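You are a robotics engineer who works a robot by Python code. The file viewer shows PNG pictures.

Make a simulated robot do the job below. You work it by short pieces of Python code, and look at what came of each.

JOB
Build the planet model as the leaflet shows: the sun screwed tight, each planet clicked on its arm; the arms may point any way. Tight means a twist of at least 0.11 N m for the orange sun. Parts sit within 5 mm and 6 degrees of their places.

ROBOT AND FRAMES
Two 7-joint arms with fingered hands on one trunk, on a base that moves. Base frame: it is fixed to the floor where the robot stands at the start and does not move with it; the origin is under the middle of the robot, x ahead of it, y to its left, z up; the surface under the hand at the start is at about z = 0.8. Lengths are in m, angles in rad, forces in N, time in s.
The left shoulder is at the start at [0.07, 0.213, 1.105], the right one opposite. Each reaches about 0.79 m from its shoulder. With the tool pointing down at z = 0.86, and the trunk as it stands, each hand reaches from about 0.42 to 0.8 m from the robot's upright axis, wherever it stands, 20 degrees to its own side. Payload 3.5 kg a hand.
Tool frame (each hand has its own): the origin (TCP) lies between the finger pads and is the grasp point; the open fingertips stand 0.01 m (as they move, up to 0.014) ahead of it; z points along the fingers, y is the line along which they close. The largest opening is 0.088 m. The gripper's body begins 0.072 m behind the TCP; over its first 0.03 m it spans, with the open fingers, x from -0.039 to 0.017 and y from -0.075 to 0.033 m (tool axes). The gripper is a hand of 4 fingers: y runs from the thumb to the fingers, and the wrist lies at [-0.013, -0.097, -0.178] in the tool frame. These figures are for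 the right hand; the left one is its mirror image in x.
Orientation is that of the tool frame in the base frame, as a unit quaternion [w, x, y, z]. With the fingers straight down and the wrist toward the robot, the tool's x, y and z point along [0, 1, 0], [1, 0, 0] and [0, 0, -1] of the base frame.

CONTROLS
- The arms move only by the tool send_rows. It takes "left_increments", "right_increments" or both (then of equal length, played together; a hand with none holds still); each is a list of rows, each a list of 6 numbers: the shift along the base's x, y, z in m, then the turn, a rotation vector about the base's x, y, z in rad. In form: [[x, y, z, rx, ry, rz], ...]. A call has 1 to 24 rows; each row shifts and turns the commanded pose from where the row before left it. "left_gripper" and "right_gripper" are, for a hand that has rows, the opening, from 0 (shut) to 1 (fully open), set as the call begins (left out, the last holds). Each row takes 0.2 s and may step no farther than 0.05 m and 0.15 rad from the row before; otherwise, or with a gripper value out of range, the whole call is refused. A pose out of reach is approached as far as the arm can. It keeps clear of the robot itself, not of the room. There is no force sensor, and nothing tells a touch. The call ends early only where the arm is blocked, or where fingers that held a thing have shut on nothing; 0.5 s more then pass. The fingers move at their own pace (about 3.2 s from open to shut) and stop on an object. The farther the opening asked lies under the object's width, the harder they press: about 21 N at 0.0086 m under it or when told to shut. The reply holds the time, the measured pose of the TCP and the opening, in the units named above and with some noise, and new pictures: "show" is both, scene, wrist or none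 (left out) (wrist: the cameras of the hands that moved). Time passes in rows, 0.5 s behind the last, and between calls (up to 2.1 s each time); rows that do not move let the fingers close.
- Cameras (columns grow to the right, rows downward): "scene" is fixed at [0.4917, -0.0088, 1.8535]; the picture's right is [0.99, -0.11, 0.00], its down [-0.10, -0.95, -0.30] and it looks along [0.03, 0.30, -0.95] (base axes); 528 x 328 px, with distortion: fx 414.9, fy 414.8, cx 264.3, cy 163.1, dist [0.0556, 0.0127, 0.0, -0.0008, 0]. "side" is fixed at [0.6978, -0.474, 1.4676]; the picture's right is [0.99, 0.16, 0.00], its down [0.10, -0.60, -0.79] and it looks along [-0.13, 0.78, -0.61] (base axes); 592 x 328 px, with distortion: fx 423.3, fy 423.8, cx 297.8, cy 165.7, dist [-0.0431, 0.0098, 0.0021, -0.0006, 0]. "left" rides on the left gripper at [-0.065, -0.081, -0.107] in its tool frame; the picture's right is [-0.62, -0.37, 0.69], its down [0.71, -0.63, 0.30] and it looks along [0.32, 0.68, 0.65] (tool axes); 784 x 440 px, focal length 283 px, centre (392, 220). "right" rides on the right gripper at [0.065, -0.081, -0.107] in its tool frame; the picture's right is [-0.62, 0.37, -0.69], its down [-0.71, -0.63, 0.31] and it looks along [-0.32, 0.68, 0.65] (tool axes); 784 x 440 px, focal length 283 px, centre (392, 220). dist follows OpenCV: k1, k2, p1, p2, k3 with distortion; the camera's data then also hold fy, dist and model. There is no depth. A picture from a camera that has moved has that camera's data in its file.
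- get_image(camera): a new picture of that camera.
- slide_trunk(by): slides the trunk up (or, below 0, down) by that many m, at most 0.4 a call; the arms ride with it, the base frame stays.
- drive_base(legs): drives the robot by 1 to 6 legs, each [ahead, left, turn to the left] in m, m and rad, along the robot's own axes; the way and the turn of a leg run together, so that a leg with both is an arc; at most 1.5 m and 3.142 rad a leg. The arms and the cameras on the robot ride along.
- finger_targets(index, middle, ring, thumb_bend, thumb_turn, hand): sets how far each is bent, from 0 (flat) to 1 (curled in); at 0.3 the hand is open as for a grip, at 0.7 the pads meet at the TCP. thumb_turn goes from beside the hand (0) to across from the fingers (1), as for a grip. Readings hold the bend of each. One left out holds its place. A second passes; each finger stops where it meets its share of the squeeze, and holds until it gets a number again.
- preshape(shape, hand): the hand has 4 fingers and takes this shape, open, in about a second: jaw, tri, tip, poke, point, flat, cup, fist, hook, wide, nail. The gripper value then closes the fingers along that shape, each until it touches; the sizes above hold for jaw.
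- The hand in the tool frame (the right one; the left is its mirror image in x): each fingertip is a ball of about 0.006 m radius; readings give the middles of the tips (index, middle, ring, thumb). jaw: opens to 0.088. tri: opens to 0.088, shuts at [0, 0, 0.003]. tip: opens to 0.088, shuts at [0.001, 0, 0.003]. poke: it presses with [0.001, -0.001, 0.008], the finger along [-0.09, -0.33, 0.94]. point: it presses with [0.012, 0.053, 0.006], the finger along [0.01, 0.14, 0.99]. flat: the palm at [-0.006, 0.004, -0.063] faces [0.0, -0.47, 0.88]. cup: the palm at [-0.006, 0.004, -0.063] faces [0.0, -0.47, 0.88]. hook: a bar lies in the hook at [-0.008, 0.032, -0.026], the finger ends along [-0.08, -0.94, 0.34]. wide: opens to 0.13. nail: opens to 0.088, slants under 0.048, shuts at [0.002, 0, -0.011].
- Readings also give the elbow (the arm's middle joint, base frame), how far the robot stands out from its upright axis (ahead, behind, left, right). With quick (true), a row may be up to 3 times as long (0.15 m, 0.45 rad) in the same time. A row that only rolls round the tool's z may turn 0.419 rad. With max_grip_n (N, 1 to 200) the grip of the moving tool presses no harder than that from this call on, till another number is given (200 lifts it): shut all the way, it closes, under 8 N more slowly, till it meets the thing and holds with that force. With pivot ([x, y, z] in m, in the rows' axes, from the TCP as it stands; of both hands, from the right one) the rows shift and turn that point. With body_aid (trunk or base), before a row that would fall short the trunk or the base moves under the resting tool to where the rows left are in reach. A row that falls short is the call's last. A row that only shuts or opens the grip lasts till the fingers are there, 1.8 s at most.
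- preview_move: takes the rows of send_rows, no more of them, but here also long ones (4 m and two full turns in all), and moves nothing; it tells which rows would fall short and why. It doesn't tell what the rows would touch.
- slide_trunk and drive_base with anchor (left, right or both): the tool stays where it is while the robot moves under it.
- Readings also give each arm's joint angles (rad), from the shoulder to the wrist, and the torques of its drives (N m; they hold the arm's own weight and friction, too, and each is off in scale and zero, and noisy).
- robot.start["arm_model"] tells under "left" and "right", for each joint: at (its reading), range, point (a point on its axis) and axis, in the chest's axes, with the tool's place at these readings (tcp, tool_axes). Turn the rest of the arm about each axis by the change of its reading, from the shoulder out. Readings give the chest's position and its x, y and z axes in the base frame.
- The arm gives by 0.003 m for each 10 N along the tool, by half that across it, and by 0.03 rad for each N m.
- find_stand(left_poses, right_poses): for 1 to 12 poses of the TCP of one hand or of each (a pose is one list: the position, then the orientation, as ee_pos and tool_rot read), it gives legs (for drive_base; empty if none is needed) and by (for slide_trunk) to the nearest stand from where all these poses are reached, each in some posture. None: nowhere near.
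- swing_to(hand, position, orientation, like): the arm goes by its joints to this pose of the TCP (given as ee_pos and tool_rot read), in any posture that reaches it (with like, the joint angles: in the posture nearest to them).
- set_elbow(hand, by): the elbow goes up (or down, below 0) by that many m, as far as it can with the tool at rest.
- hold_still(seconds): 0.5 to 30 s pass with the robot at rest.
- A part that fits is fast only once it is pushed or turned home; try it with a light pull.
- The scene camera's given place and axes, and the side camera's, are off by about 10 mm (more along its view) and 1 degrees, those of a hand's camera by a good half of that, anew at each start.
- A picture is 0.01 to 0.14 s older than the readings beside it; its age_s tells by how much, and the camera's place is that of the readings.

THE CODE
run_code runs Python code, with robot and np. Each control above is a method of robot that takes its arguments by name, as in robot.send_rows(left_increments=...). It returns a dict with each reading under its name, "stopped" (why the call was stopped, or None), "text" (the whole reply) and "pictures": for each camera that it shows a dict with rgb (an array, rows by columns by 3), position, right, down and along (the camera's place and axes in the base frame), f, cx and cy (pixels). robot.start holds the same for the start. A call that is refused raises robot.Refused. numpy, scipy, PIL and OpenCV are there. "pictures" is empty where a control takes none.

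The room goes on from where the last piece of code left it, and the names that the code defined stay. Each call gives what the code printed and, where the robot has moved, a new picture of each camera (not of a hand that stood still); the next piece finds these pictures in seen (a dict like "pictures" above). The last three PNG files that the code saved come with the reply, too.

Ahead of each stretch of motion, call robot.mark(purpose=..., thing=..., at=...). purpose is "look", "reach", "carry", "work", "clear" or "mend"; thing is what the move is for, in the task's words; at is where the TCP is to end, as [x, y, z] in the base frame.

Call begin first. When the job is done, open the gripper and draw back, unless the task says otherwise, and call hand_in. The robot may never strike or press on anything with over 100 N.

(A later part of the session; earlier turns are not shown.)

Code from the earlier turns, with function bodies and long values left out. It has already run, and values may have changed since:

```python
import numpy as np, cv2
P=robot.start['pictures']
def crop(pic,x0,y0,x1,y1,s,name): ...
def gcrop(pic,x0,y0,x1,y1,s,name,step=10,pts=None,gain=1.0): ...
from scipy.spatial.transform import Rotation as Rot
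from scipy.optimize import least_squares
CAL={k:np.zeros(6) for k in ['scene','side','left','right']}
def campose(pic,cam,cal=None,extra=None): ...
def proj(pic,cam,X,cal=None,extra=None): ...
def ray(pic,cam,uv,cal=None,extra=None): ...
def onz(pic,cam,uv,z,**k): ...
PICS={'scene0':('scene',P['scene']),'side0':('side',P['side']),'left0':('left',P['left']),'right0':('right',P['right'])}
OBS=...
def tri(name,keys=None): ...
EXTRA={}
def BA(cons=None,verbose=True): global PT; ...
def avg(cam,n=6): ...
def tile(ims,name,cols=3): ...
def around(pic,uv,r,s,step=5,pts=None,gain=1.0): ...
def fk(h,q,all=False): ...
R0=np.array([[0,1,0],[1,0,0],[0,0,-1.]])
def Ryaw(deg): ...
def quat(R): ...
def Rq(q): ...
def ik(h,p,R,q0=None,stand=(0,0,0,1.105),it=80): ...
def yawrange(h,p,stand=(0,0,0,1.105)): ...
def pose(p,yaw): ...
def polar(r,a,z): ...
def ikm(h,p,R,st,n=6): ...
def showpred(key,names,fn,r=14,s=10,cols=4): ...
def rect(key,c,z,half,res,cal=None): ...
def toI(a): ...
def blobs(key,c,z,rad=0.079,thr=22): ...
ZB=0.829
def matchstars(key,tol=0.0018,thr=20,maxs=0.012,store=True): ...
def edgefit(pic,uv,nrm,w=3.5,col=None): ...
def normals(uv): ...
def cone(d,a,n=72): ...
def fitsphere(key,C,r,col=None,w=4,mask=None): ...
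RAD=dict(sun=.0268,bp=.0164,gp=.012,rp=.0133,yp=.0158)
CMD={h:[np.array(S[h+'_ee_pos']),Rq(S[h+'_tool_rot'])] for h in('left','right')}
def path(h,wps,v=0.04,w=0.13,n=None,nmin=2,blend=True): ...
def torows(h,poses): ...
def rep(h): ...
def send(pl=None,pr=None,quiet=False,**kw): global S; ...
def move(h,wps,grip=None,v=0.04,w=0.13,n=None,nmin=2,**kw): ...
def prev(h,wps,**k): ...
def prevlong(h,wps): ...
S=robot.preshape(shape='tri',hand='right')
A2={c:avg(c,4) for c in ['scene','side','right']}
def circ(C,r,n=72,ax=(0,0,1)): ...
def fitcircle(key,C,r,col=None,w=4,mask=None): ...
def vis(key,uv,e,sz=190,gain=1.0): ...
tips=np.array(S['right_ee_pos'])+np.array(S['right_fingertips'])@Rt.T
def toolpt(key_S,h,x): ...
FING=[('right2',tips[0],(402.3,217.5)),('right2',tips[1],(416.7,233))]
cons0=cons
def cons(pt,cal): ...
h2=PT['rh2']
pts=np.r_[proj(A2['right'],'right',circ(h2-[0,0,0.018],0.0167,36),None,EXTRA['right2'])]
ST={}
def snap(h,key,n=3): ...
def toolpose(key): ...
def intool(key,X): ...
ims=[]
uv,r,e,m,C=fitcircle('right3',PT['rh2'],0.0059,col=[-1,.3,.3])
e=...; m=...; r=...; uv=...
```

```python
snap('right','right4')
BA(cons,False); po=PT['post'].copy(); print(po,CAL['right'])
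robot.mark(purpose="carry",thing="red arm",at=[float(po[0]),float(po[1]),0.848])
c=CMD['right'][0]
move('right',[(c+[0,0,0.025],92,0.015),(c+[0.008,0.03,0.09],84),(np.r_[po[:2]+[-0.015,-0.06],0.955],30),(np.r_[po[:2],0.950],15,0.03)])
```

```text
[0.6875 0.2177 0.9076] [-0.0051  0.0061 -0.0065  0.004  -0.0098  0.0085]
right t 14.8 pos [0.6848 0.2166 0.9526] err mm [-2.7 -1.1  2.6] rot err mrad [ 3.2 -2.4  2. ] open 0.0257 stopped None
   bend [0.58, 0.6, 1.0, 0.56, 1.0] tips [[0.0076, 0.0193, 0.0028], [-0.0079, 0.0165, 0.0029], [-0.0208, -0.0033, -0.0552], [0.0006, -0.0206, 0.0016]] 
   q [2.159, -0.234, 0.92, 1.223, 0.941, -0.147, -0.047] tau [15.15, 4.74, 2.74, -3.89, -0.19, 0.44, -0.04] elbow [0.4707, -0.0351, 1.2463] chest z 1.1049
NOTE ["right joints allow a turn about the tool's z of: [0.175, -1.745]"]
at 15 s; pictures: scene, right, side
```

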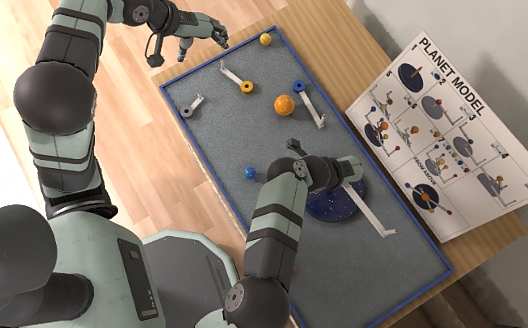

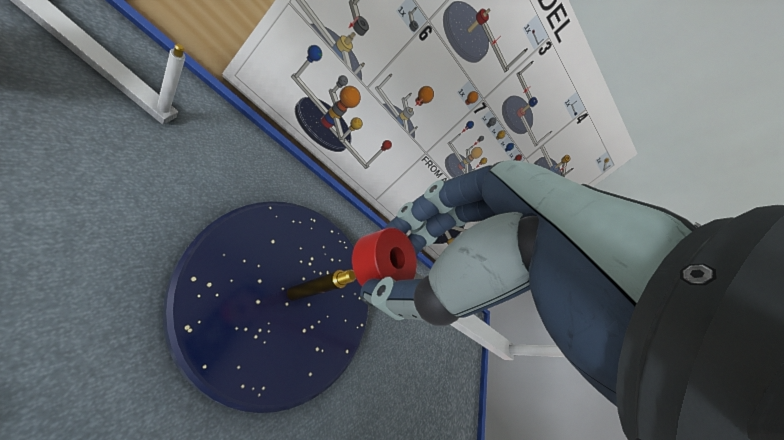

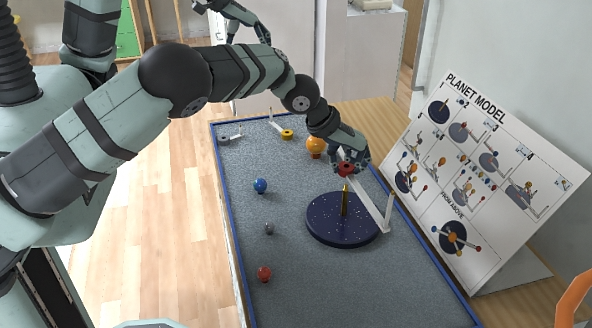

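```python
snap('right','right5'); 
for c in('scene','side'): PICS[c+'5']=(c,avg(c,4))
def tcp_from_pic(pic,h):
    sx=1 if h=='right' else -1
    R=np.stack([pic['right'],pic['down'],pic['along']],1)
    Rt=R@MOUNT[h][1].T
    return np.array(pic['position'])-Rt@MOUNT[h][0],Rt
MOUNT={}
for h in('left','right'):
    Rt=Rq(robot.start[h+'_tool_rot']); pic=P[h]
    MOUNT[h]=(Rt.T@(pic['position']-robot.start[h+'_ee_pos']),Rt.T@np.stack([pic['right'],pic['down'],pic['along']],1))
print(MOUNT)
for k in ['right3','right4','right5']:
    p,R=tcp_from_pic(PICS[k][1],'right'); print(k,p,ST[k]['right_ee_pos'],Rot.from_matrix(R@Rq(ST[k]['right_tool_rot']).T).as_rotvec())
matchstars('right5')
showpred('right5',['post','bpin','BL','TR'],'a.png')
gcrop(PICS['right5'][1],270,200,570,390,4,'b.png',20,None,1.3)
tile([gcrop(PICS['side5'][1],320,150,410,245,6,None,10),gcrop(PICS['scene5'][1],320,155,410,250,6,None,10),gcrop(PICS['right2'][1],380,320,470,400,6,None,10,None,1.3),gcrop(PICS['right5'][1],120,35,210,130,6,None,10)],'c.png',2)
```

```text
{'left': (array([-0.0659, -0.0814, -0.1052]), array([[-0.6206,  0.7147,  0.3226],
       [-0.3694, -0.6294,  0.6836],
       [ 0.6916,  0.305 ,  0.6546]])), 'right': (array([ 0.0666, -0.0822, -0.1084]), array([[-0.6228, -0.7134, -0.3212],
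       [ 0.368 , -0.6294,  0.6844],
       [-0.6905,  0.308 ,  0.6546]]))}
right3 [ 0.6201 -0.0392  0.8213] [0.6165, -0.0402, 0.8213] [-0.0015 -0.0073  0.0011]
right4 [ 0.6196 -0.0384  0.8209] [0.6167, -0.0415, 0.8207] [-0.0015 -0.0049 -0.0006]
right5 [0.6879 0.2166 0.9518] [0.6848, 0.2166, 0.9526] [-0.0044  0.0004  0.0001]
right5 stars 44 shift [0.0011 0.0001]
at 15 s; pictures: a.png, b.png, c.png
```

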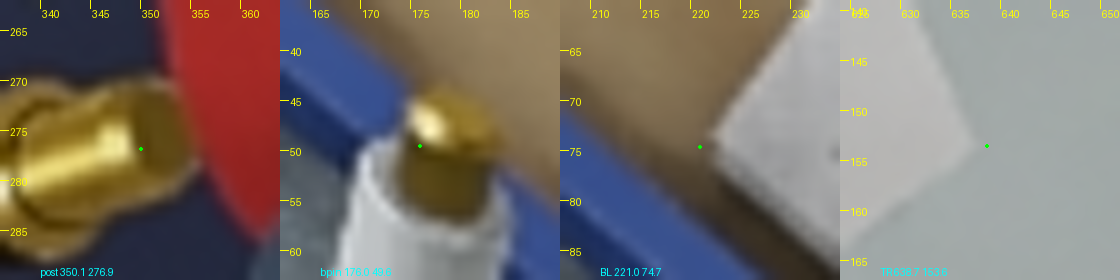

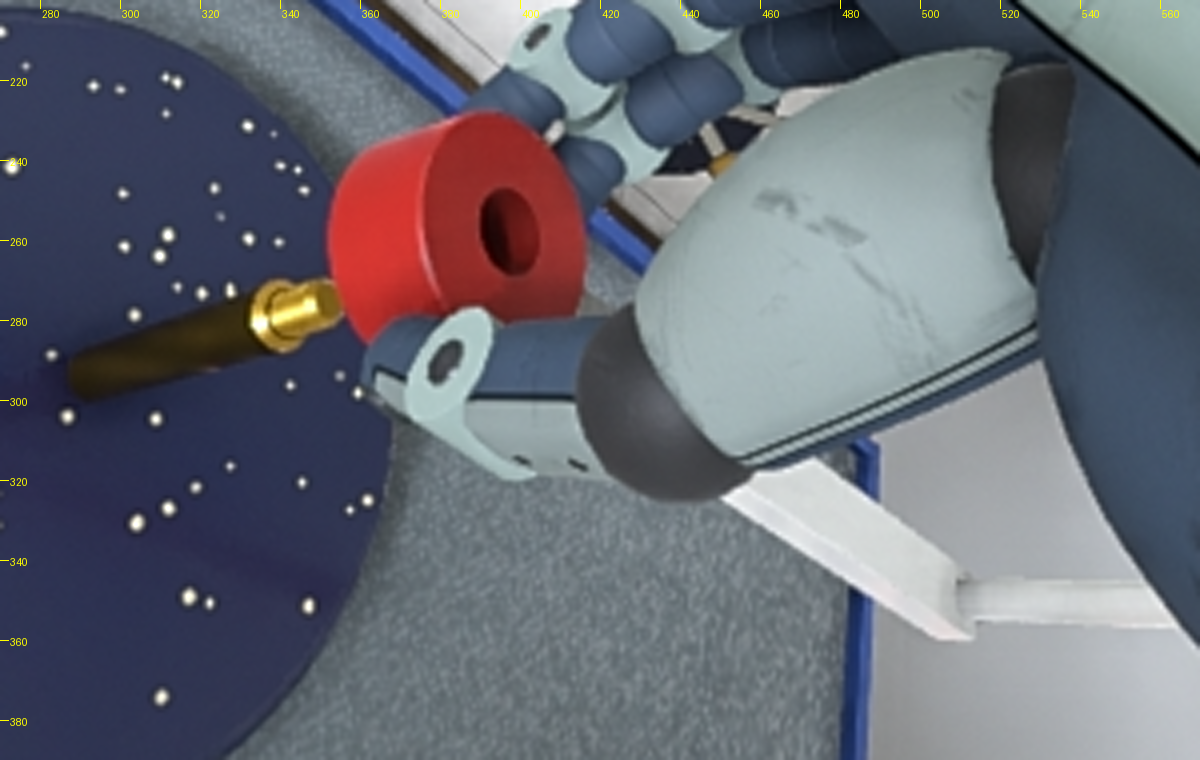

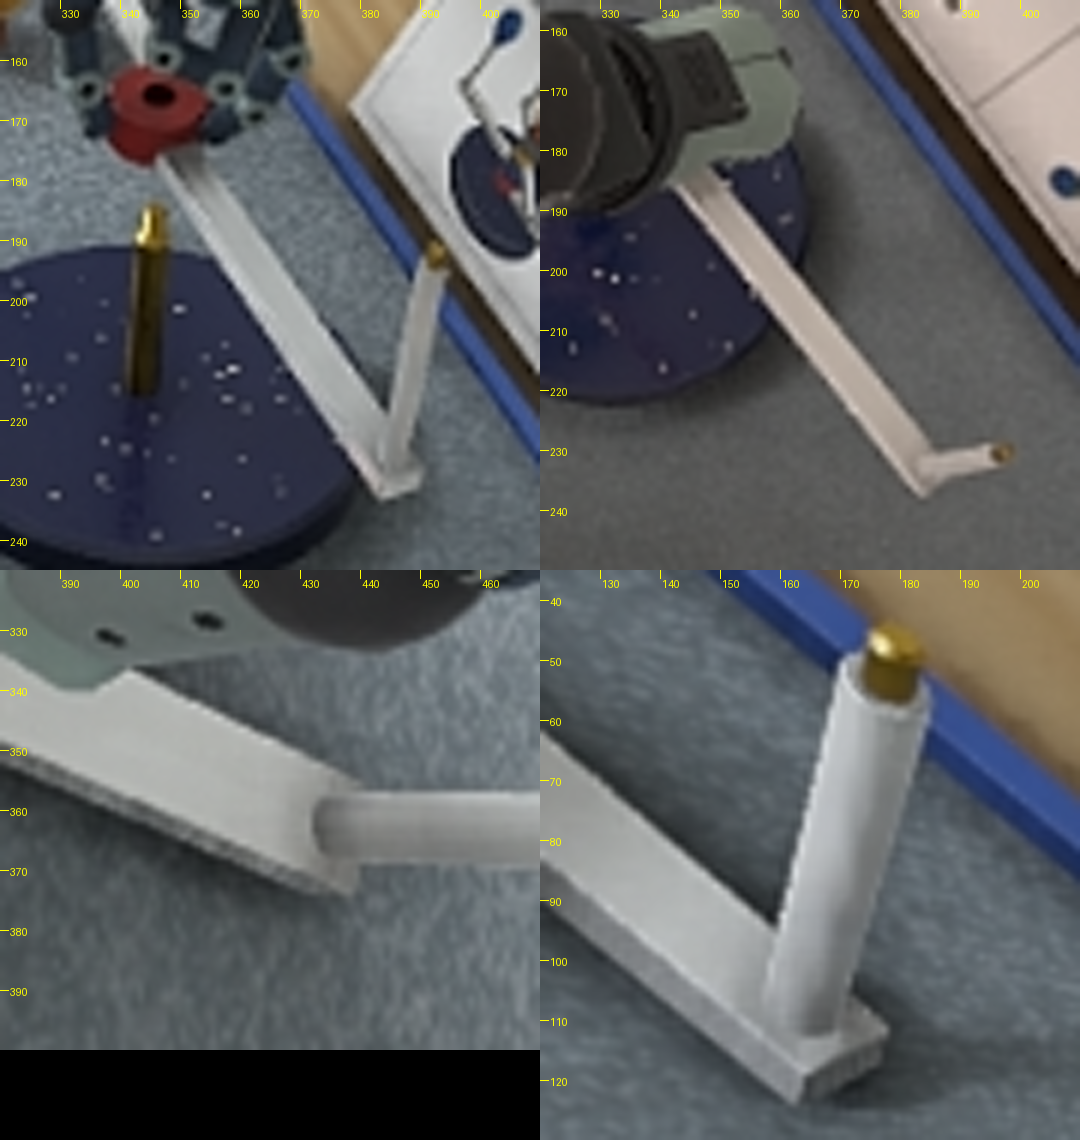

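```python
Mr=(MOUNT['right'][1]+np.diag([-1,1,1])@MOUNT['left'][1]@np.diag([-1,1,1]))/2
U,_,Vt=np.linalg.svd(Mr); Mr=U@Vt; print(Mr)
MOUNT={'right':(np.array([0.065,-0.081,-0.107]),Mr),'left':(np.array([-0.065,-0.081,-0.107]),np.diag([-1,1,1])@Mr@np.diag([-1,1,1]))}
for k in ['right0','right1','left0','left1','right2']:
    p,R=tcp_from_pic(PICS[k][1],k[:-1]); print(k,p,Rot.from_matrix(R@R0.T).as_rotvec(),EXTRA[k])
for k in ['right3','right4','right5']:
    p,R=tcp_from_pic(PICS[k][1],'right'); c=ST[k]['cmd']['right']; print(k,'pic-cmd',p-c[0],Rot.from_matrix(R@c[1].T).as_rotvec(),'read-cmd',ST[k]['right_ee_pos']-c[0],EXTRA.get(k))
print(seen['right']['position'],PICS['right5'][1]['position'],seen['right'].get('age_s'))
print(robot.preview_move(right_increments=[[0,0,0,0,0,0]]))
```

```text
[[-0.6217 -0.7141 -0.3219]
 [ 0.3687 -0.6294  0.684 ]
 [-0.691   0.3065  0.6546]]
right0 [0.5039 0.0713 1.1434] [-0.0014  0.0021 -0.0017] [ 0.0001 -0.0004 -0.     -0.0008 -0.0002  0.0017]
right1 [0.6064 0.1966 1.1438] [-0.006   0.0023  0.26  ] [-0.0002  0.0004 -0.0001  0.0017  0.0008 -0.0001]
left0 [0.391  0.4034 1.0788] [ 0.0028  0.0021 -0.0003] [-0.0003  0.0003  0.001   0.0014 -0.0007  0.0006]
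left1 [0.4102 0.4906 1.0809] [0.0013 0.0013 0.2594] [ 0.0005 -0.0001 -0.0009 -0.001   0.0004  0.0002]
right2 [ 0.666  -0.0005  0.8693] [-0.0035  0.0012  1.6033] [-0.0001 -0.0004 -0.0002 -0.0004 -0.0013 -0.0004]
right3 pic-cmd [ 0.0021 -0.0012  0.0022] [-0.0028 -0.0039 -0.0021] read-cmd [ 0.0002 -0.001   0.0009] [-0.      0.0003  0.0003  0.0007  0.0015 -0.0007]
right4 pic-cmd [ 0.002  -0.0004  0.0037] [-0.0008 -0.0034 -0.0019] read-cmd [ 0.0008 -0.0023  0.0021] None
right5 pic-cmd [-0.0011  0.0003  0.0031] [ 0.0004 -0.0023  0.0018] read-cmd [-0.0027 -0.0011  0.0026] None
[0.591  0.2596 1.0599] [0.591  0.2596 1.0599] 0.053
{'stopped': None, 'text': 'every row is in reach\nright fingertips at the last pose, as now bent (base frame): [[0.703, 0.229, 0.948], [0.705, 0.214, 0.948], [0.688, 0.195, 1.006], [0.666, 0.212, 0.949]]', 'every row is in reach': '', 'right fingertips at the last pose, as now bent (base frame)': [[0.703, 0.229, 0.948], [0.705, 0.214, 0.948], [0.688, 0.195, 1.006], [0.666, 0.212, 0.949]], 'pictures': {}}
at 15 s; pictures: scene, side
```

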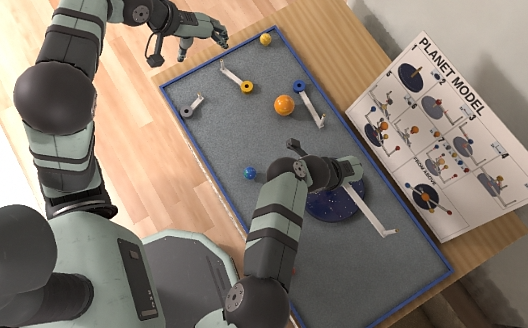

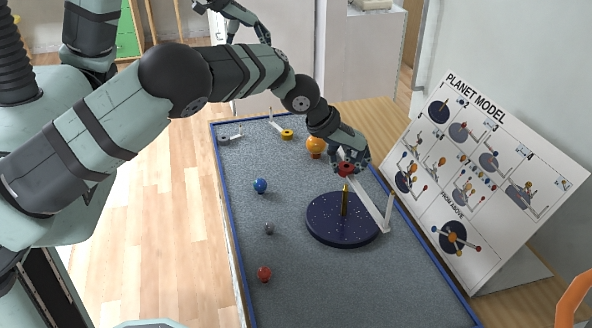

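```python
def toolpose(key):
    h=PICS[key][0]; p,R=tcp_from_pic(PICS[key][1],h)
    if key in EXTRA:
        c,_=campose(PICS[key][1],h); E=Rot.from_rotvec(EXTRA[key][3:]).as_matrix()
        p=c+EXTRA[key][:3]+E@(p-c); R=E@R
    return p,R
p,R=tcp_from_pic(PICS['right2'][1],'right')
FING=[('right2',p+R@[0.007,0.0321,0.0041],(402.3,217.5)),('right2',p+R@[-0.0081,0.032,0.0025],(416.7,233))]
OBS['right5'].update(post=(352.0,275.0),BL=(221.6,73.7),TR=(637.7,154))
BA(cons,False); print(CAL['right'],PT['post'],PT['rh2'],EXTRA['right5'])
def kproj(key,X): return proj(PICS[key][1],PICS[key][0],X,None,EXTRA.get(key))
def kcam(key): return campose(PICS[key][1],PICS[key][0],None,EXTRA.get(key))[0]
def kray(key,uv): return ray(PICS[key][1],PICS[key][0],uv,None,EXTRA.get(key))
def konz(key,uv,z): return onz(PICS[key][1],PICS[key][0],uv,z,extra=EXTRA.get(key))
# edge primitives in a part's own frame: return (points, tangents)
def e_circ(c,r,cam,part='all',n=48):
    a0=np.arctan2(cam[1]-c[1],cam[0]-c[0])
    t={'all':np.linspace(0,2*np.pi,n,endpoint=False),'near':np.linspace(-1.35,1.35,n//2),'far':np.pi+np.linspace(-1.5,1.5,n//2)}[part]+a0
    return np.array(c)+r*np.c_[np.cos(t),np.sin(t),0*t],np.c_[-np.sin(t),np.cos(t),0*t]
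def e_line(a,b,n):
    a=np.array(a,float);b=np.array(b,float);t=np.linspace(0,1,n)[:,None]
    return a+t*(b-a),np.tile((b-a)/np.linalg.norm(b-a),(n,1))
def e_cyl(c,r,z0,z1,cam,n=10):
    d=np.hypot(cam[0]-c[0],cam[1]-c[1]); a0=np.arctan2(cam[1]-c[1],cam[0]-c[0]); b=np.arccos(min(1,r/d)); o=[]
    for s in(-1,1):
        x,y=c[0]+r*np.cos(a0+s*b),c[1]+r*np.sin(a0+s*b); o.append(e_line([x,y,z0],[x,y,z1],n))
    return np.r_[o[0][0],o[1][0]],np.r_[o[0][1],o[1][1]]
def cat(es): return np.concatenate([e[0] for e in es]),np.concatenate([e[1] for e in es])
def fitedges(model,x0,keys,sig,ws=(4,3,2,1.5),extra=None,masks=None,gmin=8,show=None,fs=0.5,verbose=True):
    x=np.array(x0,float); x0=x.copy(); sig=np.array(sig,float); free=sig>0
    for w in ws:
        meas={}
        for k in keys:
            X,T=model(x,k); uv=kproj(k,X); t=kproj(k,X+T*1e-4)-uv; nn=np.c_[t[:,1],-t[:,0]]; nn/=np.linalg.norm(nn,axis=1)[:,None]
            e,g=edgefit(PICS[k][1],uv,nn,w if PICS[k][0] in('left','right') else min(w,1.5)); ok=g>gmin
            if masks and k in masks: ok&=masks[k](uv)
            meas[k]=(e,nn,ok)
        def f(y,split=False):
            xx=x.copy(); xx[free]=y; r=[((kproj(k,model(xx,k)[0])-meas[k][0])*meas[k][1]).sum(1)[meas[k][2]] for k in keys]
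            if split: return r
            r=np.concatenate(r); r=np.sign(r)*np.sqrt(np.log1p((r/fs)**2))*0.6
            return np.r_[r,(y-x0[free])/sig[free],extra(xx) if extra else []]
        s=least_squares(f,x[free],x_scale=sig[free]); x[free]=s.x
    sd=np.zeros(len(x)); sd[free]=np.sqrt(np.diag(np.linalg.inv(s.jac.T@s.jac)))
    rs=f(s.x,True)
    if verbose: print('fit',x,'\n sd',sd,{k:(len(r),round(float(np.median(np.abs(r))),2) if len(r) else None) for k,r in zip(keys,rs)})
    if show:
        ims=[]
        for k in keys:
            uv=kproj(k,model(x,k)[0]); H,W=PICS[k][1]['rgb'].shape[:2]; uv=uv[meas[k][2]]
            if not len(uv): continue
            a=uv.min(0)-8;b=uv.max(0)+8; ims.append(gcrop(PICS[k][1],a[0],a[1],b[0],b[1],min((1100 if len(keys)==1 else 700)/(b[0]-a[0]),600/(b[1]-a[1])),None,20,uv,1.3))
        tile(ims,show,2)
    return x
def Rpart(x): return Rot.from_rotvec([x[3],x[4],0]).as_matrix()@Rot.from_euler('z',x[5]).as_matrix()
# x: pos3, tilt2, heading, L, riser top, hub r, hole r, half width, bar top, bar bottom, riser r
def armmodel(x,k):
    R=Rpart(x); cam=R.T@(kcam(k)-x[:3]); L,zt,rh,ri,hw,bt,bb,rr=x[6:14]; s=np.sign(cam[1])
    es=[e_circ([0,0,0],ri,cam,n=36),e_circ([0,0,0],rh,cam,'far',60),e_circ([0,0,-0.018],rh,cam,'near',60),e_cyl([0,0],rh,-.016,-.002,cam,6),
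        e_line([0.025,s*hw,bb],[L-.005,s*hw,bb],int(L*150)),e_line([0.025,-s*hw,bt],[L-.012,-s*hw,bt],int(L*150)),e_cyl([L,0],rr,bt+0.012,zt-0.001,cam,max(5,int(zt*200)))]
    X,T=cat(es); return x[:3]+X@R.T,T@R.T
def arm0(h,pin):
    d=PT[pin]-PT[h]; return np.r_[PT[h],0,0,np.arctan2(d[1],d[0]),np.hypot(d[0],d[1]),d[2]-0.005,.0167,.00585,.0075,-.012,-.018,.004]
x=fitedges(armmodel,arm0('rh2','rpin2'),['right2','right3'],[.001,.001,.0003,0,0,.02,.002,0,.001,.001,.002,.002,.001,.001],show='a.png')
XR=x.copy()
```

```text
[-0.0039  0.0058 -0.0088  0.0028 -0.0074  0.0091] [0.6882 0.2171 0.9101] [ 0.6167 -0.0404  0.8257] [-0.0004  0.0002  0.0001 -0.0013 -0.0009 -0.0004]
fit [ 0.6167 -0.0404  0.8256  0.      0.      0.2823  0.1633  0.0698  0.0169  0.006   0.007  -0.0096 -0.0173  0.0042] 
 sd [0.0001 0.0001 0.0001 0.     0.     0.0015 0.001  0.     0.0001 0.0001 0.0002 0.0006 0.0006 0.0001] {'right2': (180, 0.14), 'right3': (147, 0.24)}
at 15 s; pictures: a.png
```

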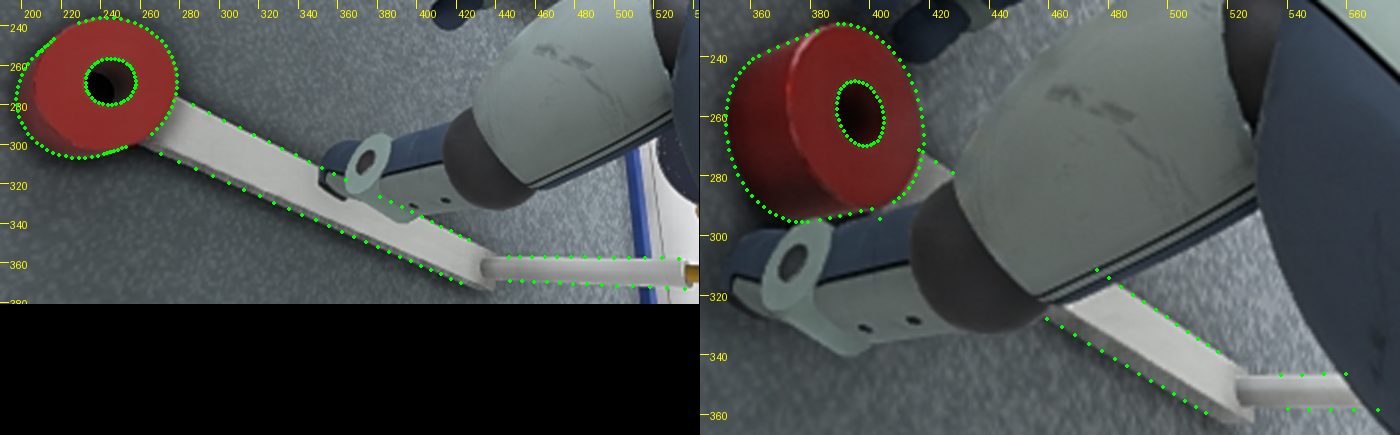

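```python
from matplotlib.path import Path as MPath
def polymask(poly): 
    pp=MPath(poly); return lambda uv:~pp.contains_points(uv)
def setpose(x,p,R):
    x=x.copy(); x[:3]=p; z=R[:,2]; ax=np.cross([0,0,1],z); s=np.linalg.norm(ax); rv=ax/s*np.arcsin(s) if s>1e-9 else np.zeros(3)
    x[3:5]=rv[:2]; Rz=Rot.from_rotvec(rv).as_matrix().T@R; x[5]=np.arctan2(Rz[1,0],Rz[0,0]); return x
def carry(x,k0,k1):
    p0,Ra=toolpose(k0);p1,Rb=toolpose(k1); return setpose(x,p1+Rb@Ra.T@(x[:3]-p0),Rb@Ra.T@Rpart(x))
x0=carry(XR,'right4','right5'); print(x0)
pinl=Rpart(XR).T@(PT['rpin2']-XR[:3]); print(pinl)
def ex(x):
    X=x[:3]+Rpart(x)@pinl
    return np.r_[(kproj('side5',X)-(392.7,192.3))/0.4,(kproj('scene5',X)-(397.2,230.5))/0.4]
def ex2(y):
    x=x0.copy();x[:6]=y
    return np.r_[ex(x),(kproj('right5',x[:3])-(397.5,257.6))/.3,(kproj('side5',x[:3])-(346.3,165.7))/.4,(kproj('right5',x[:3]+Rpart(x)@[x[6],0,x[11]])-(511.5,349.8))/1.]
x0[:6]=least_squares(ex2,x0[:6],x_scale=0.001).x; print(x0,ex2(x0[:6]))
THR=polymask([(358,285),(372,276),(395,274),(428,274),(432,260),(470,225),(530,200),(784,200),(784,440),(620,440),(560,355),(530,300),(470,319),(440,328),(400,322),(360,300)])
x5=fitedges(armmodel,x0,['right5','side5'],[.002,.002,.002,.05,.05,.05]+[0]*8,ws=(2.5,2,1.5),extra=ex,masks={'right5':THR},show='a.png')
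def postmodel(x,k):
    cam=kcam(k); c=x[:2]; zs,zt,r1,r2=x[2:6]
    es=[e_cyl(c,r1,ZB+0.004,zs-0.002,cam,25),e_cyl(c,r2,zs+.005,zt-.001,cam,4),e_circ([*c,zt],r2,cam,'far' if cam[2]>zt else 'near',16),e_circ([*c,ZB],r1,cam,'near',12)]
    if cam[2]>zs+0.08: es.append(e_circ([*c,zs],r1,cam,'near',16))
    return cat(es)
ZB=np.mean([PT[n][2] for n in PT if n.startswith('s_')]); print('ZB',ZB)
XP=fitedges(postmodel,[*PT['post'][:2],PT['post'][2]-0.011,PT['post'][2],.0053,.0035],['right5','right2','right3','side5'],[.001,.001,.002,.002,.001,.001],ws=(2.5,2,1.5),show='b.png')
print('hub in tool',intool('right5',x5[:3]),intool('right4',XR[:3]),'tilt deg',np.degrees(x5[3:5]))
```

```text
Traceback (most recent call last):
  File "code22", line 2, in <module>
    from matplotlib.path import Path as MPath
ModuleNotFoundError: No module named 'matplotlib'
at 15 s; pictures: none, as the robot has not moved
```

```python
def polymask(poly): 
    pp=np.array(poly,np.float32); return lambda uv:np.array([cv2.pointPolygonTest(pp,(float(a),float(b)),False)<0 for a,b in uv])
def setpose(x,p,R):
    x=x.copy(); x[:3]=p; z=R[:,2]; ax=np.cross([0,0,1],z); s=np.linalg.norm(ax); rv=ax/s*np.arcsin(s) if s>1e-9 else np.zeros(3)
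    x[3:5]=rv[:2]; Rz=Rot.from_rotvec(rv).as_matrix().T@R; x[5]=np.arctan2(Rz[1,0],Rz[0,0]); return x
def carry(x,k0,k1):
    p0,Ra=toolpose(k0);p1,Rb=toolpose(k1); return setpose(x,p1+Rb@Ra.T@(x[:3]-p0),Rb@Ra.T@Rpart(x))
x0=carry(XR,'right4','right5'); print(x0)
pinl=Rpart(XR).T@(PT['rpin2']-XR[:3]); print(pinl)
def ex(x):
    X=x[:3]+Rpart(x)@pinl
    return np.r_[(kproj('side5',X)-(392.7,192.3))/0.4,(kproj('scene5',X)-(397.2,230.5))/0.4]
def ex2(y):
    x=x0.copy();x[:6]=y
    return np.r_[ex(x),(kproj('right5',x[:3])-(397.5,257.6))/.3,(kproj('side5',x[:3])-(346.3,165.7))/.4,(kproj('right5',x[:3]+Rpart(x)@[x[6],0,x[11]])-(511.5,349.8))/1.]
x0[:6]=least_squares(ex2,x0[:6],x_scale=0.001).x; print(x0,ex2(x0[:6]))
THR=polymask([(358,285),(372,276),(395,274),(428,274),(432,260),(470,225),(530,200),(784,200),(784,440),(620,440),(560,355),(530,300),(470,319),(440,328),(400,322),(360,300)])
x5=fitedges(armmodel,x0,['right5','side5'],[.002,.002,.002,.05,.05,.05]+[0]*8,ws=(2.5,2,1.5),extra=ex,masks={'right5':THR},show='a.png')
def postmodel(x,k):
    cam=kcam(k); c=x[:2]; zs,zt,r1,r2=x[2:6]
    es=[e_cyl(c,r1,ZB+0.004,zs-0.002,cam,25),e_cyl(c,r2,zs+.005,zt-.001,cam,4),e_circ([*c,zt],r2,cam,'far' if cam[2]>zt else 'near',16),e_circ([*c,ZB],r1,cam,'near',12)]
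    if cam[2]>zs+0.09: es.append(e_circ([*c,zs],r1,cam,'near',16))
    return cat(es)
ZB=np.mean([PT[n][2] for n in PT if n.startswith('s_')]); print('ZB',ZB)
XP=fitedges(postmodel,[*PT['post'][:2],PT['post'][2]-0.011,PT['post'][2],.0053,.0035],['right5','right2','right3','side5'],[.001,.001,.002,.002,.001,.001],ws=(2.5,2,1.5),show='b.png')
print('hub in tool',intool('right5',x5[:3]),intool('right4',XR[:3]),'tilt deg',np.degrees(x5[3:5]))
```

```text
[ 0.685   0.219   0.9568  0.0026 -0.0032 -1.0583  0.1633  0.0698  0.0169  0.006   0.007  -0.0096 -0.0173  0.0042]
[ 0.1628 -0.0003  0.0749]
[ 0.6861  0.2197  0.9568  0.0657  0.0272 -1.0507  0.1633  0.0698  0.0169  0.006   0.007  -0.0096 -0.0173  0.0042] [-0.2392 -0.5312 -0.4324 -0.7263  0.3373  0.0982  0.286   0.7163 -1.0505  0.0364]
fit [ 0.6862  0.2196  0.9566  0.066   0.0251 -1.0518  0.1633  0.0698  0.0169  0.006   0.007  -0.0096 -0.0173  0.0042] 
 sd [0.0002 0.0001 0.0002 0.0044 0.0045 0.0016 0.     0.     0.     0.     0.     0.     0.     0.    ] {'right5': (120, 0.15), 'side5': (182, 0.29)}
ZB 0.8259691893427891
fit [0.6888 0.2171 0.896  0.9093 0.0056 0.0033] 
 sd [0.0001 0.0001 0.0005 0.0004 0.0001 0.0002] {'right5': (80, 0.23), 'right2': (72, 0.14), 'right3': (72, 0.12), 'side5': (80, 0.48)}
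hub in tool [ 0.0015  0.0005 -0.0032] [ 0.0013 -0.0008 -0.0034] tilt deg [3.7842 1.438 ]
at 15 s; pictures: a.png, b.png
```

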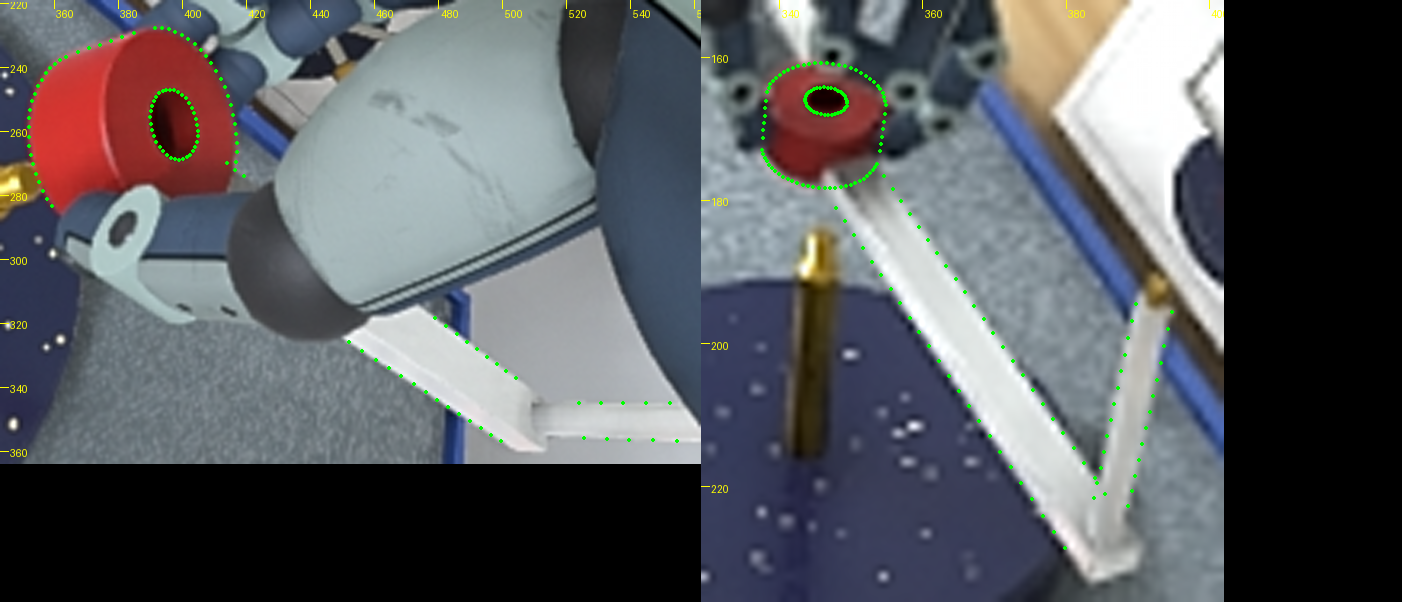

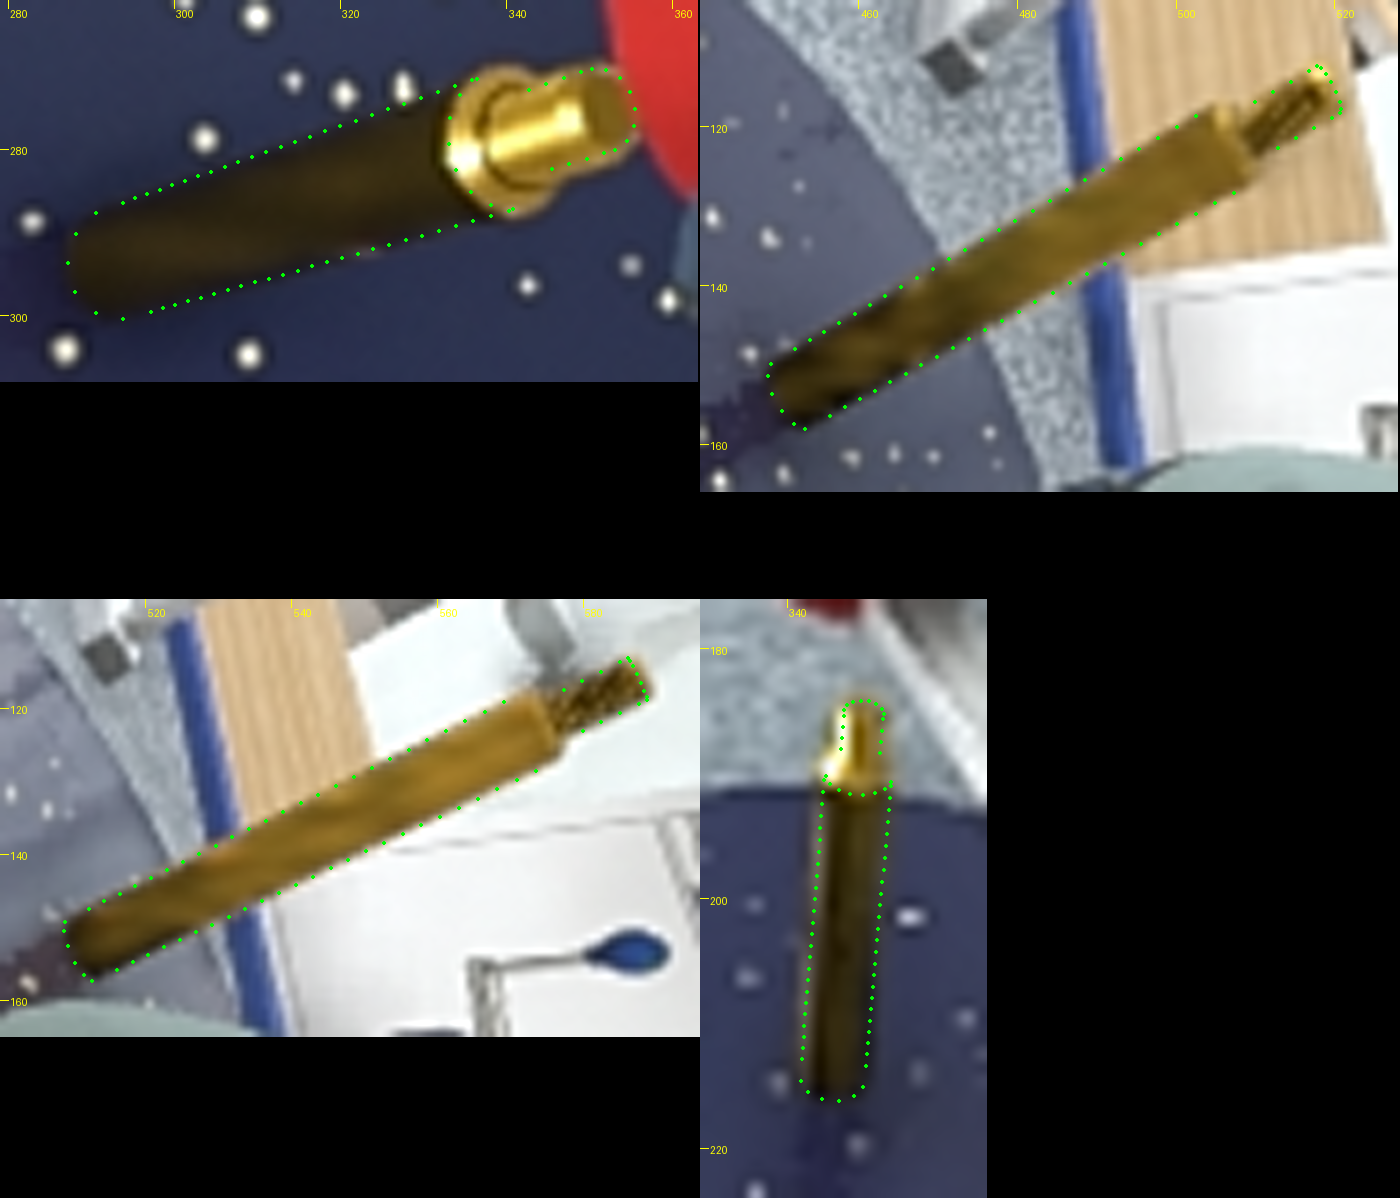

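```python
def aim(h,key,part,target,rv=(0,0,0),yaw=0):
    Rc=Rot.from_euler('z',yaw,degrees=True).as_matrix()@Rot.from_rotvec(rv).as_matrix(); p,R=toolpose(key); c=ST[key]['cmd'][h]
    return c[0]+(np.array(target)-part)+(Rc-np.eye(3))@(p-part),Rc@c[1]
def locate(key,tol=0.0018,pts=None):
    # camera place of this picture from the stars on the base
    EXTRA.pop(key,None); o=matchstars(key,tol=tol,maxs=0.006,store=False); cam,pic=PICS[key]
    if pts: o.update(pts)
    if len(o)<4: return
    X=np.array([PT[n] for n in o]); U=np.array(list(o.values()))
    s=least_squares(lambda e:np.r_[((proj(pic,cam,X,None,e)-U)/0.3).ravel(),e/np.array([.001]*3+[.002]*3)],np.zeros(6),loss='soft_l1',x_scale=0.001)
    EXTRA[key]=s.x; print('  extra',s.x,'rms px',np.sqrt(np.mean((s.fun[:-6]*0.3)**2)))
    return o
pa,Ra=aim('right','right5',x5[:3],[XP[0],XP[1],0.9205],-np.r_[x5[3:5],0])
move('right',[(pa+[0,0,0.014],Ra,0.012),(pa,Ra,0.006)],w=0.04)
snap('right','right6'); PICS['side6']=('side',avg('side',3)); locate('right6')
x6=fitedges(armmodel,carry(x5,'right5','right6'),['right6','side6'],[.0005,.0005,.0005,.02,.02,.02]+[0]*8,ws=(2.5,2,1.5),masks={'right6':THR},show='a.png')
print(x6[:2]-XP[:2])
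```

```text
right t 16.5 pos [0.6878 0.2143 0.9153] err mm [-2.4 -0.6  1.3] rot err mrad [-5.4  4.4  3.4] open 0.0257 stopped None
   bend [0.58, 0.6, 1.0, 0.56, 1.0] tips [[0.0076, 0.0193, 0.0028], [-0.0079, 0.0165, 0.0029], [-0.0208, -0.0033, -0.0552], [0.0006, -0.0206, 0.0016]] 
   q [2.089, -0.304, 0.85, 1.173, 0.946, -0.124, -0.056] tau [15.21, 4.64, 2.52, -3.98, -0.02, 0.41, -0.03] elbow [0.4717, -0.018, 1.2245] chest z 1.1049
NOTE ["right joints allow a turn about the tool's z of: [0.0, -1.745]"]
right6 stars 44 shift [-0.0002  0.    ]
  extra [ 0.      0.0001  0.0005 -0.0003  0.0004  0.0006] rms px 0.17597284340056052
fit [ 0.6898  0.2166  0.9188 -0.0062  0.0035 -1.0528  0.1633  0.0698  0.0169  0.006   0.007  -0.0096 -0.0173  0.0042] 
 sd [0.0002 0.0001 0.0002 0.0078 0.0068 0.002  0.     0.     0.     0.     0.     0.     0.     0.    ] {'right6': (120, 0.15), 'side6': (182, 0.21)}
[ 0.001  -0.0004]
at 16 s; pictures: scene, right, side, a.png
```

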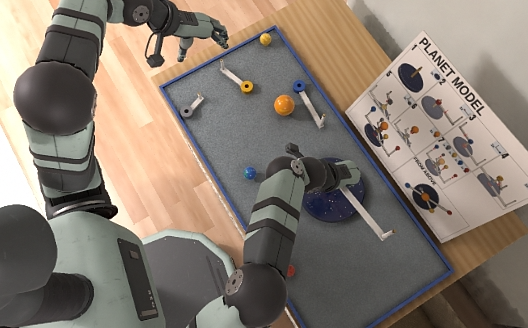

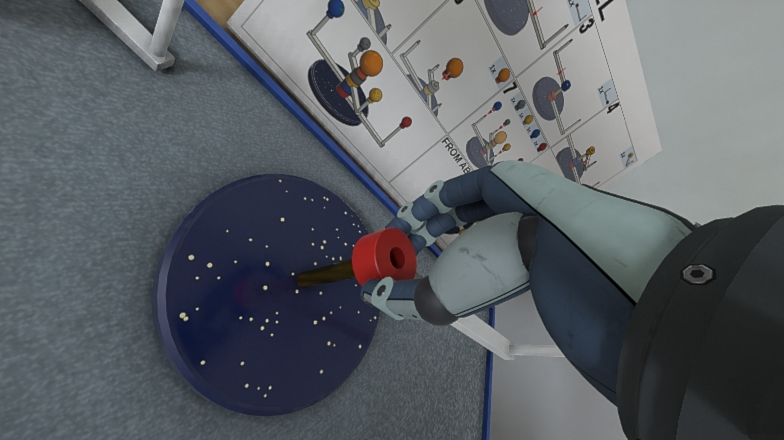

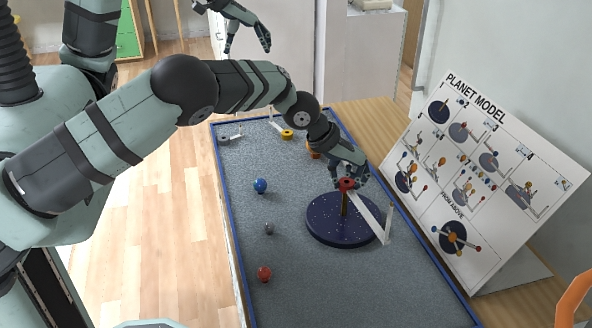

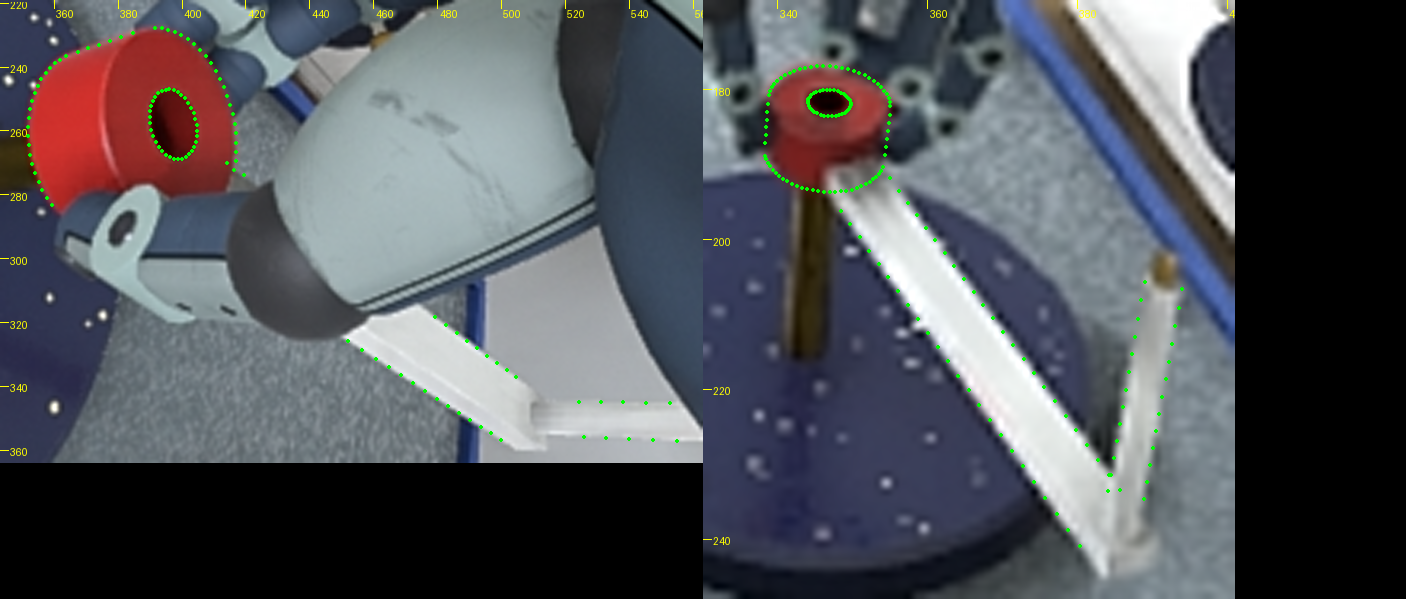

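```python
pa,Ra=aim('right','right6',x6[:3],[XP[0],XP[1],0.917])
prevlong('right',[(pa,Ra),(pa-[0,0,0.065],Ra)])
move('right',[(pa,Ra,0.002),(pa-[0,0,0.016],Ra,0.004)])
snap('right','right7'); PICS['side7']=('side',avg('side',3)); locate('right7')
x7=fitedges(armmodel,carry(x6,'right6','right7'),['right7','side7'],[.001,.001,.001,.02,.02,.02]+[0]*8,ws=(3,2,1.5),masks={'right7':THR},show='a.png')
print(x7[:2]-XP[:2],intool('right7',x7[:3]))
```

```text
every row is in reach
right fingertips at the last pose, as now bent (base frame): [[0.705, 0.227, 0.845], [0.707, 0.212, 0.846], [0.689, 0.197, 0.905], [0.668, 0.21, 0.846]]
right t 18.3 pos [0.6885 0.2148 0.8979] err mm [-0.8 -0.6  1.6] rot err mrad [-5.4  4.4  3.4] open 0.0256 stopped None
   bend [0.58, 0.61, 1.0, 0.56, 1.0] tips [[0.0071, 0.0189, 0.0033], [-0.0079, 0.0165, 0.0029], [-0.0208, -0.0033, -0.0552], [0.0006, -0.0206, 0.0016]] 
   q [2.053, -0.314, 0.833, 1.168, 0.93, -0.098, -0.044] tau [14.6, 3.46, 2.65, -3.88, -0.16, 0.69, -0.01] elbow [0.476, -0.0172, 1.2132] chest z 1.1049
NOTE ["right joints allow a turn about the tool's z of: [0.0, -1.745]"]
right7 stars 41 shift [-0.      0.0001]
  extra [-0.      0.0001  0.0001 -0.0001 -0.0003 -0.0017] rms px 0.21305804659169983
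fit [ 0.6892  0.217   0.9015 -0.0024 -0.0038 -1.0523  0.1633  0.0698  0.0169  0.006   0.007  -0.0096 -0.0173  0.0042] 
 sd [0.0002 0.0001 0.0002 0.0077 0.0068 0.002  0.     0.     0.     0.     0.     0.     0.     0.    ] {'right7': (120, 0.21), 'side7': (182, 0.23)}
[ 0.0004 -0.    ] [ 0.0014  0.0006 -0.0028]
at 18 s; pictures: scene, right, side, a.png
```

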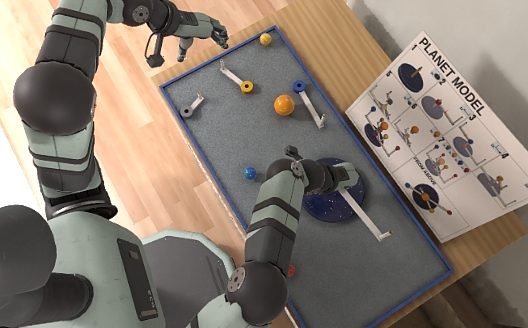

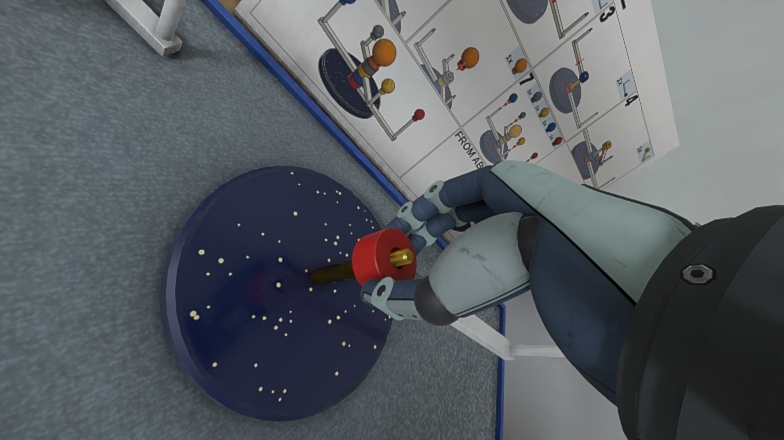

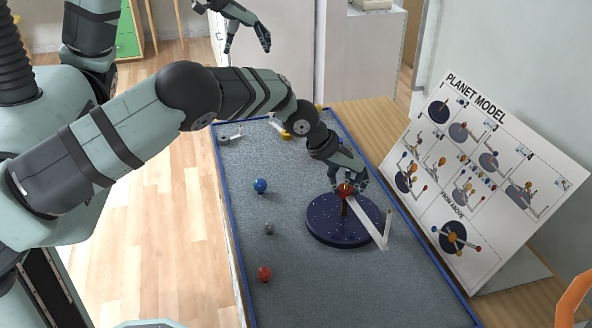

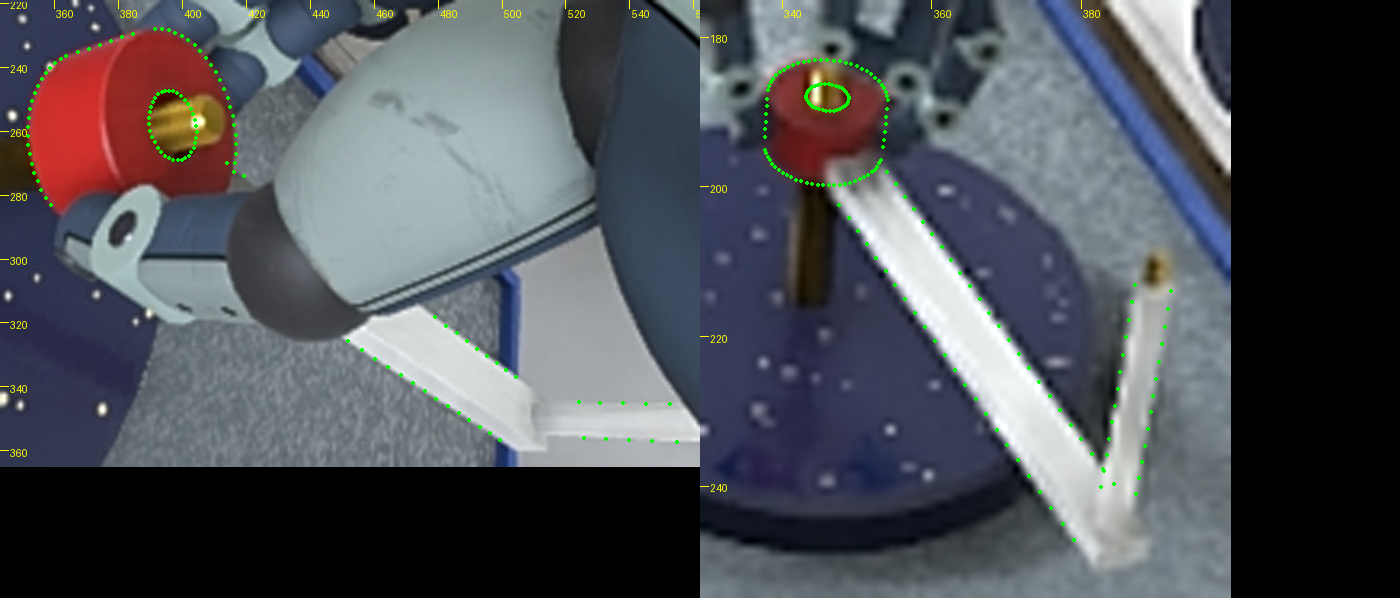

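```python
move('right',[(CMD['right'][0]+[-0.0004,0,-0.050],None,0.008)])
snap('right','right8'); PICS['side8']=('side',avg('side',3)); locate('right8')
x8=fitedges(armmodel,carry(x7,'right7','right8'),['right8','side8'],[.001,.001,.001,.02,.02,.02]+[0]*8,ws=(3,2,1.5),masks={'right8':THR},show='a.png')
print(x8[:2]-XP[:2],intool('right8',x8[:3]))
gcrop(PICS['side8'][1],290,130,410,270,7,'b.png')
```

```text
right t 20.3 pos [0.688  0.2141 0.8466] err mm [-0.9 -1.3  0.3] rot err mrad [-2.6  4.7  0.6] open 0.0254 stopped None
   bend [0.58, 0.61, 1.0, 0.56, 1.0] tips [[0.0071, 0.0189, 0.0033], [-0.0079, 0.0165, 0.0029], [-0.0208, -0.0033, -0.0552], [0.0006, -0.0206, 0.0016]] 
   q [1.911, -0.314, 0.84, 1.126, 0.937, 0.019, -0.07] tau [14.68, 1.78, 2.95, -3.72, -0.25, 0.49, -0.05] elbow [0.4846, -0.0129, 1.1823] chest z 1.1053
NOTE ["right joints allow a turn about the tool's z of: [0.175, -1.745]"]
right8 stars 33 shift [-0.0003 -0.0018]
  extra [ 0.0004  0.0017  0.0002  0.0003  0.0014 -0.0006] rms px 0.2516682546174494
fit [ 0.6886  0.2174  0.8514  0.0012 -0.0035 -1.051   0.1633  0.0698  0.0169  0.006   0.007  -0.0096 -0.0173  0.0042] 
 sd [0.0002 0.0001 0.0002 0.0078 0.0067 0.0021 0.     0.     0.     0.     0.     0.     0.     0.    ] {'right8': (103, 0.17), 'side8': (182, 0.24)}
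[-0.0002  0.0003] [ 0.0016  0.0003 -0.0033]
at 20 s; pictures: scene, right, side, a.png, b.png
```

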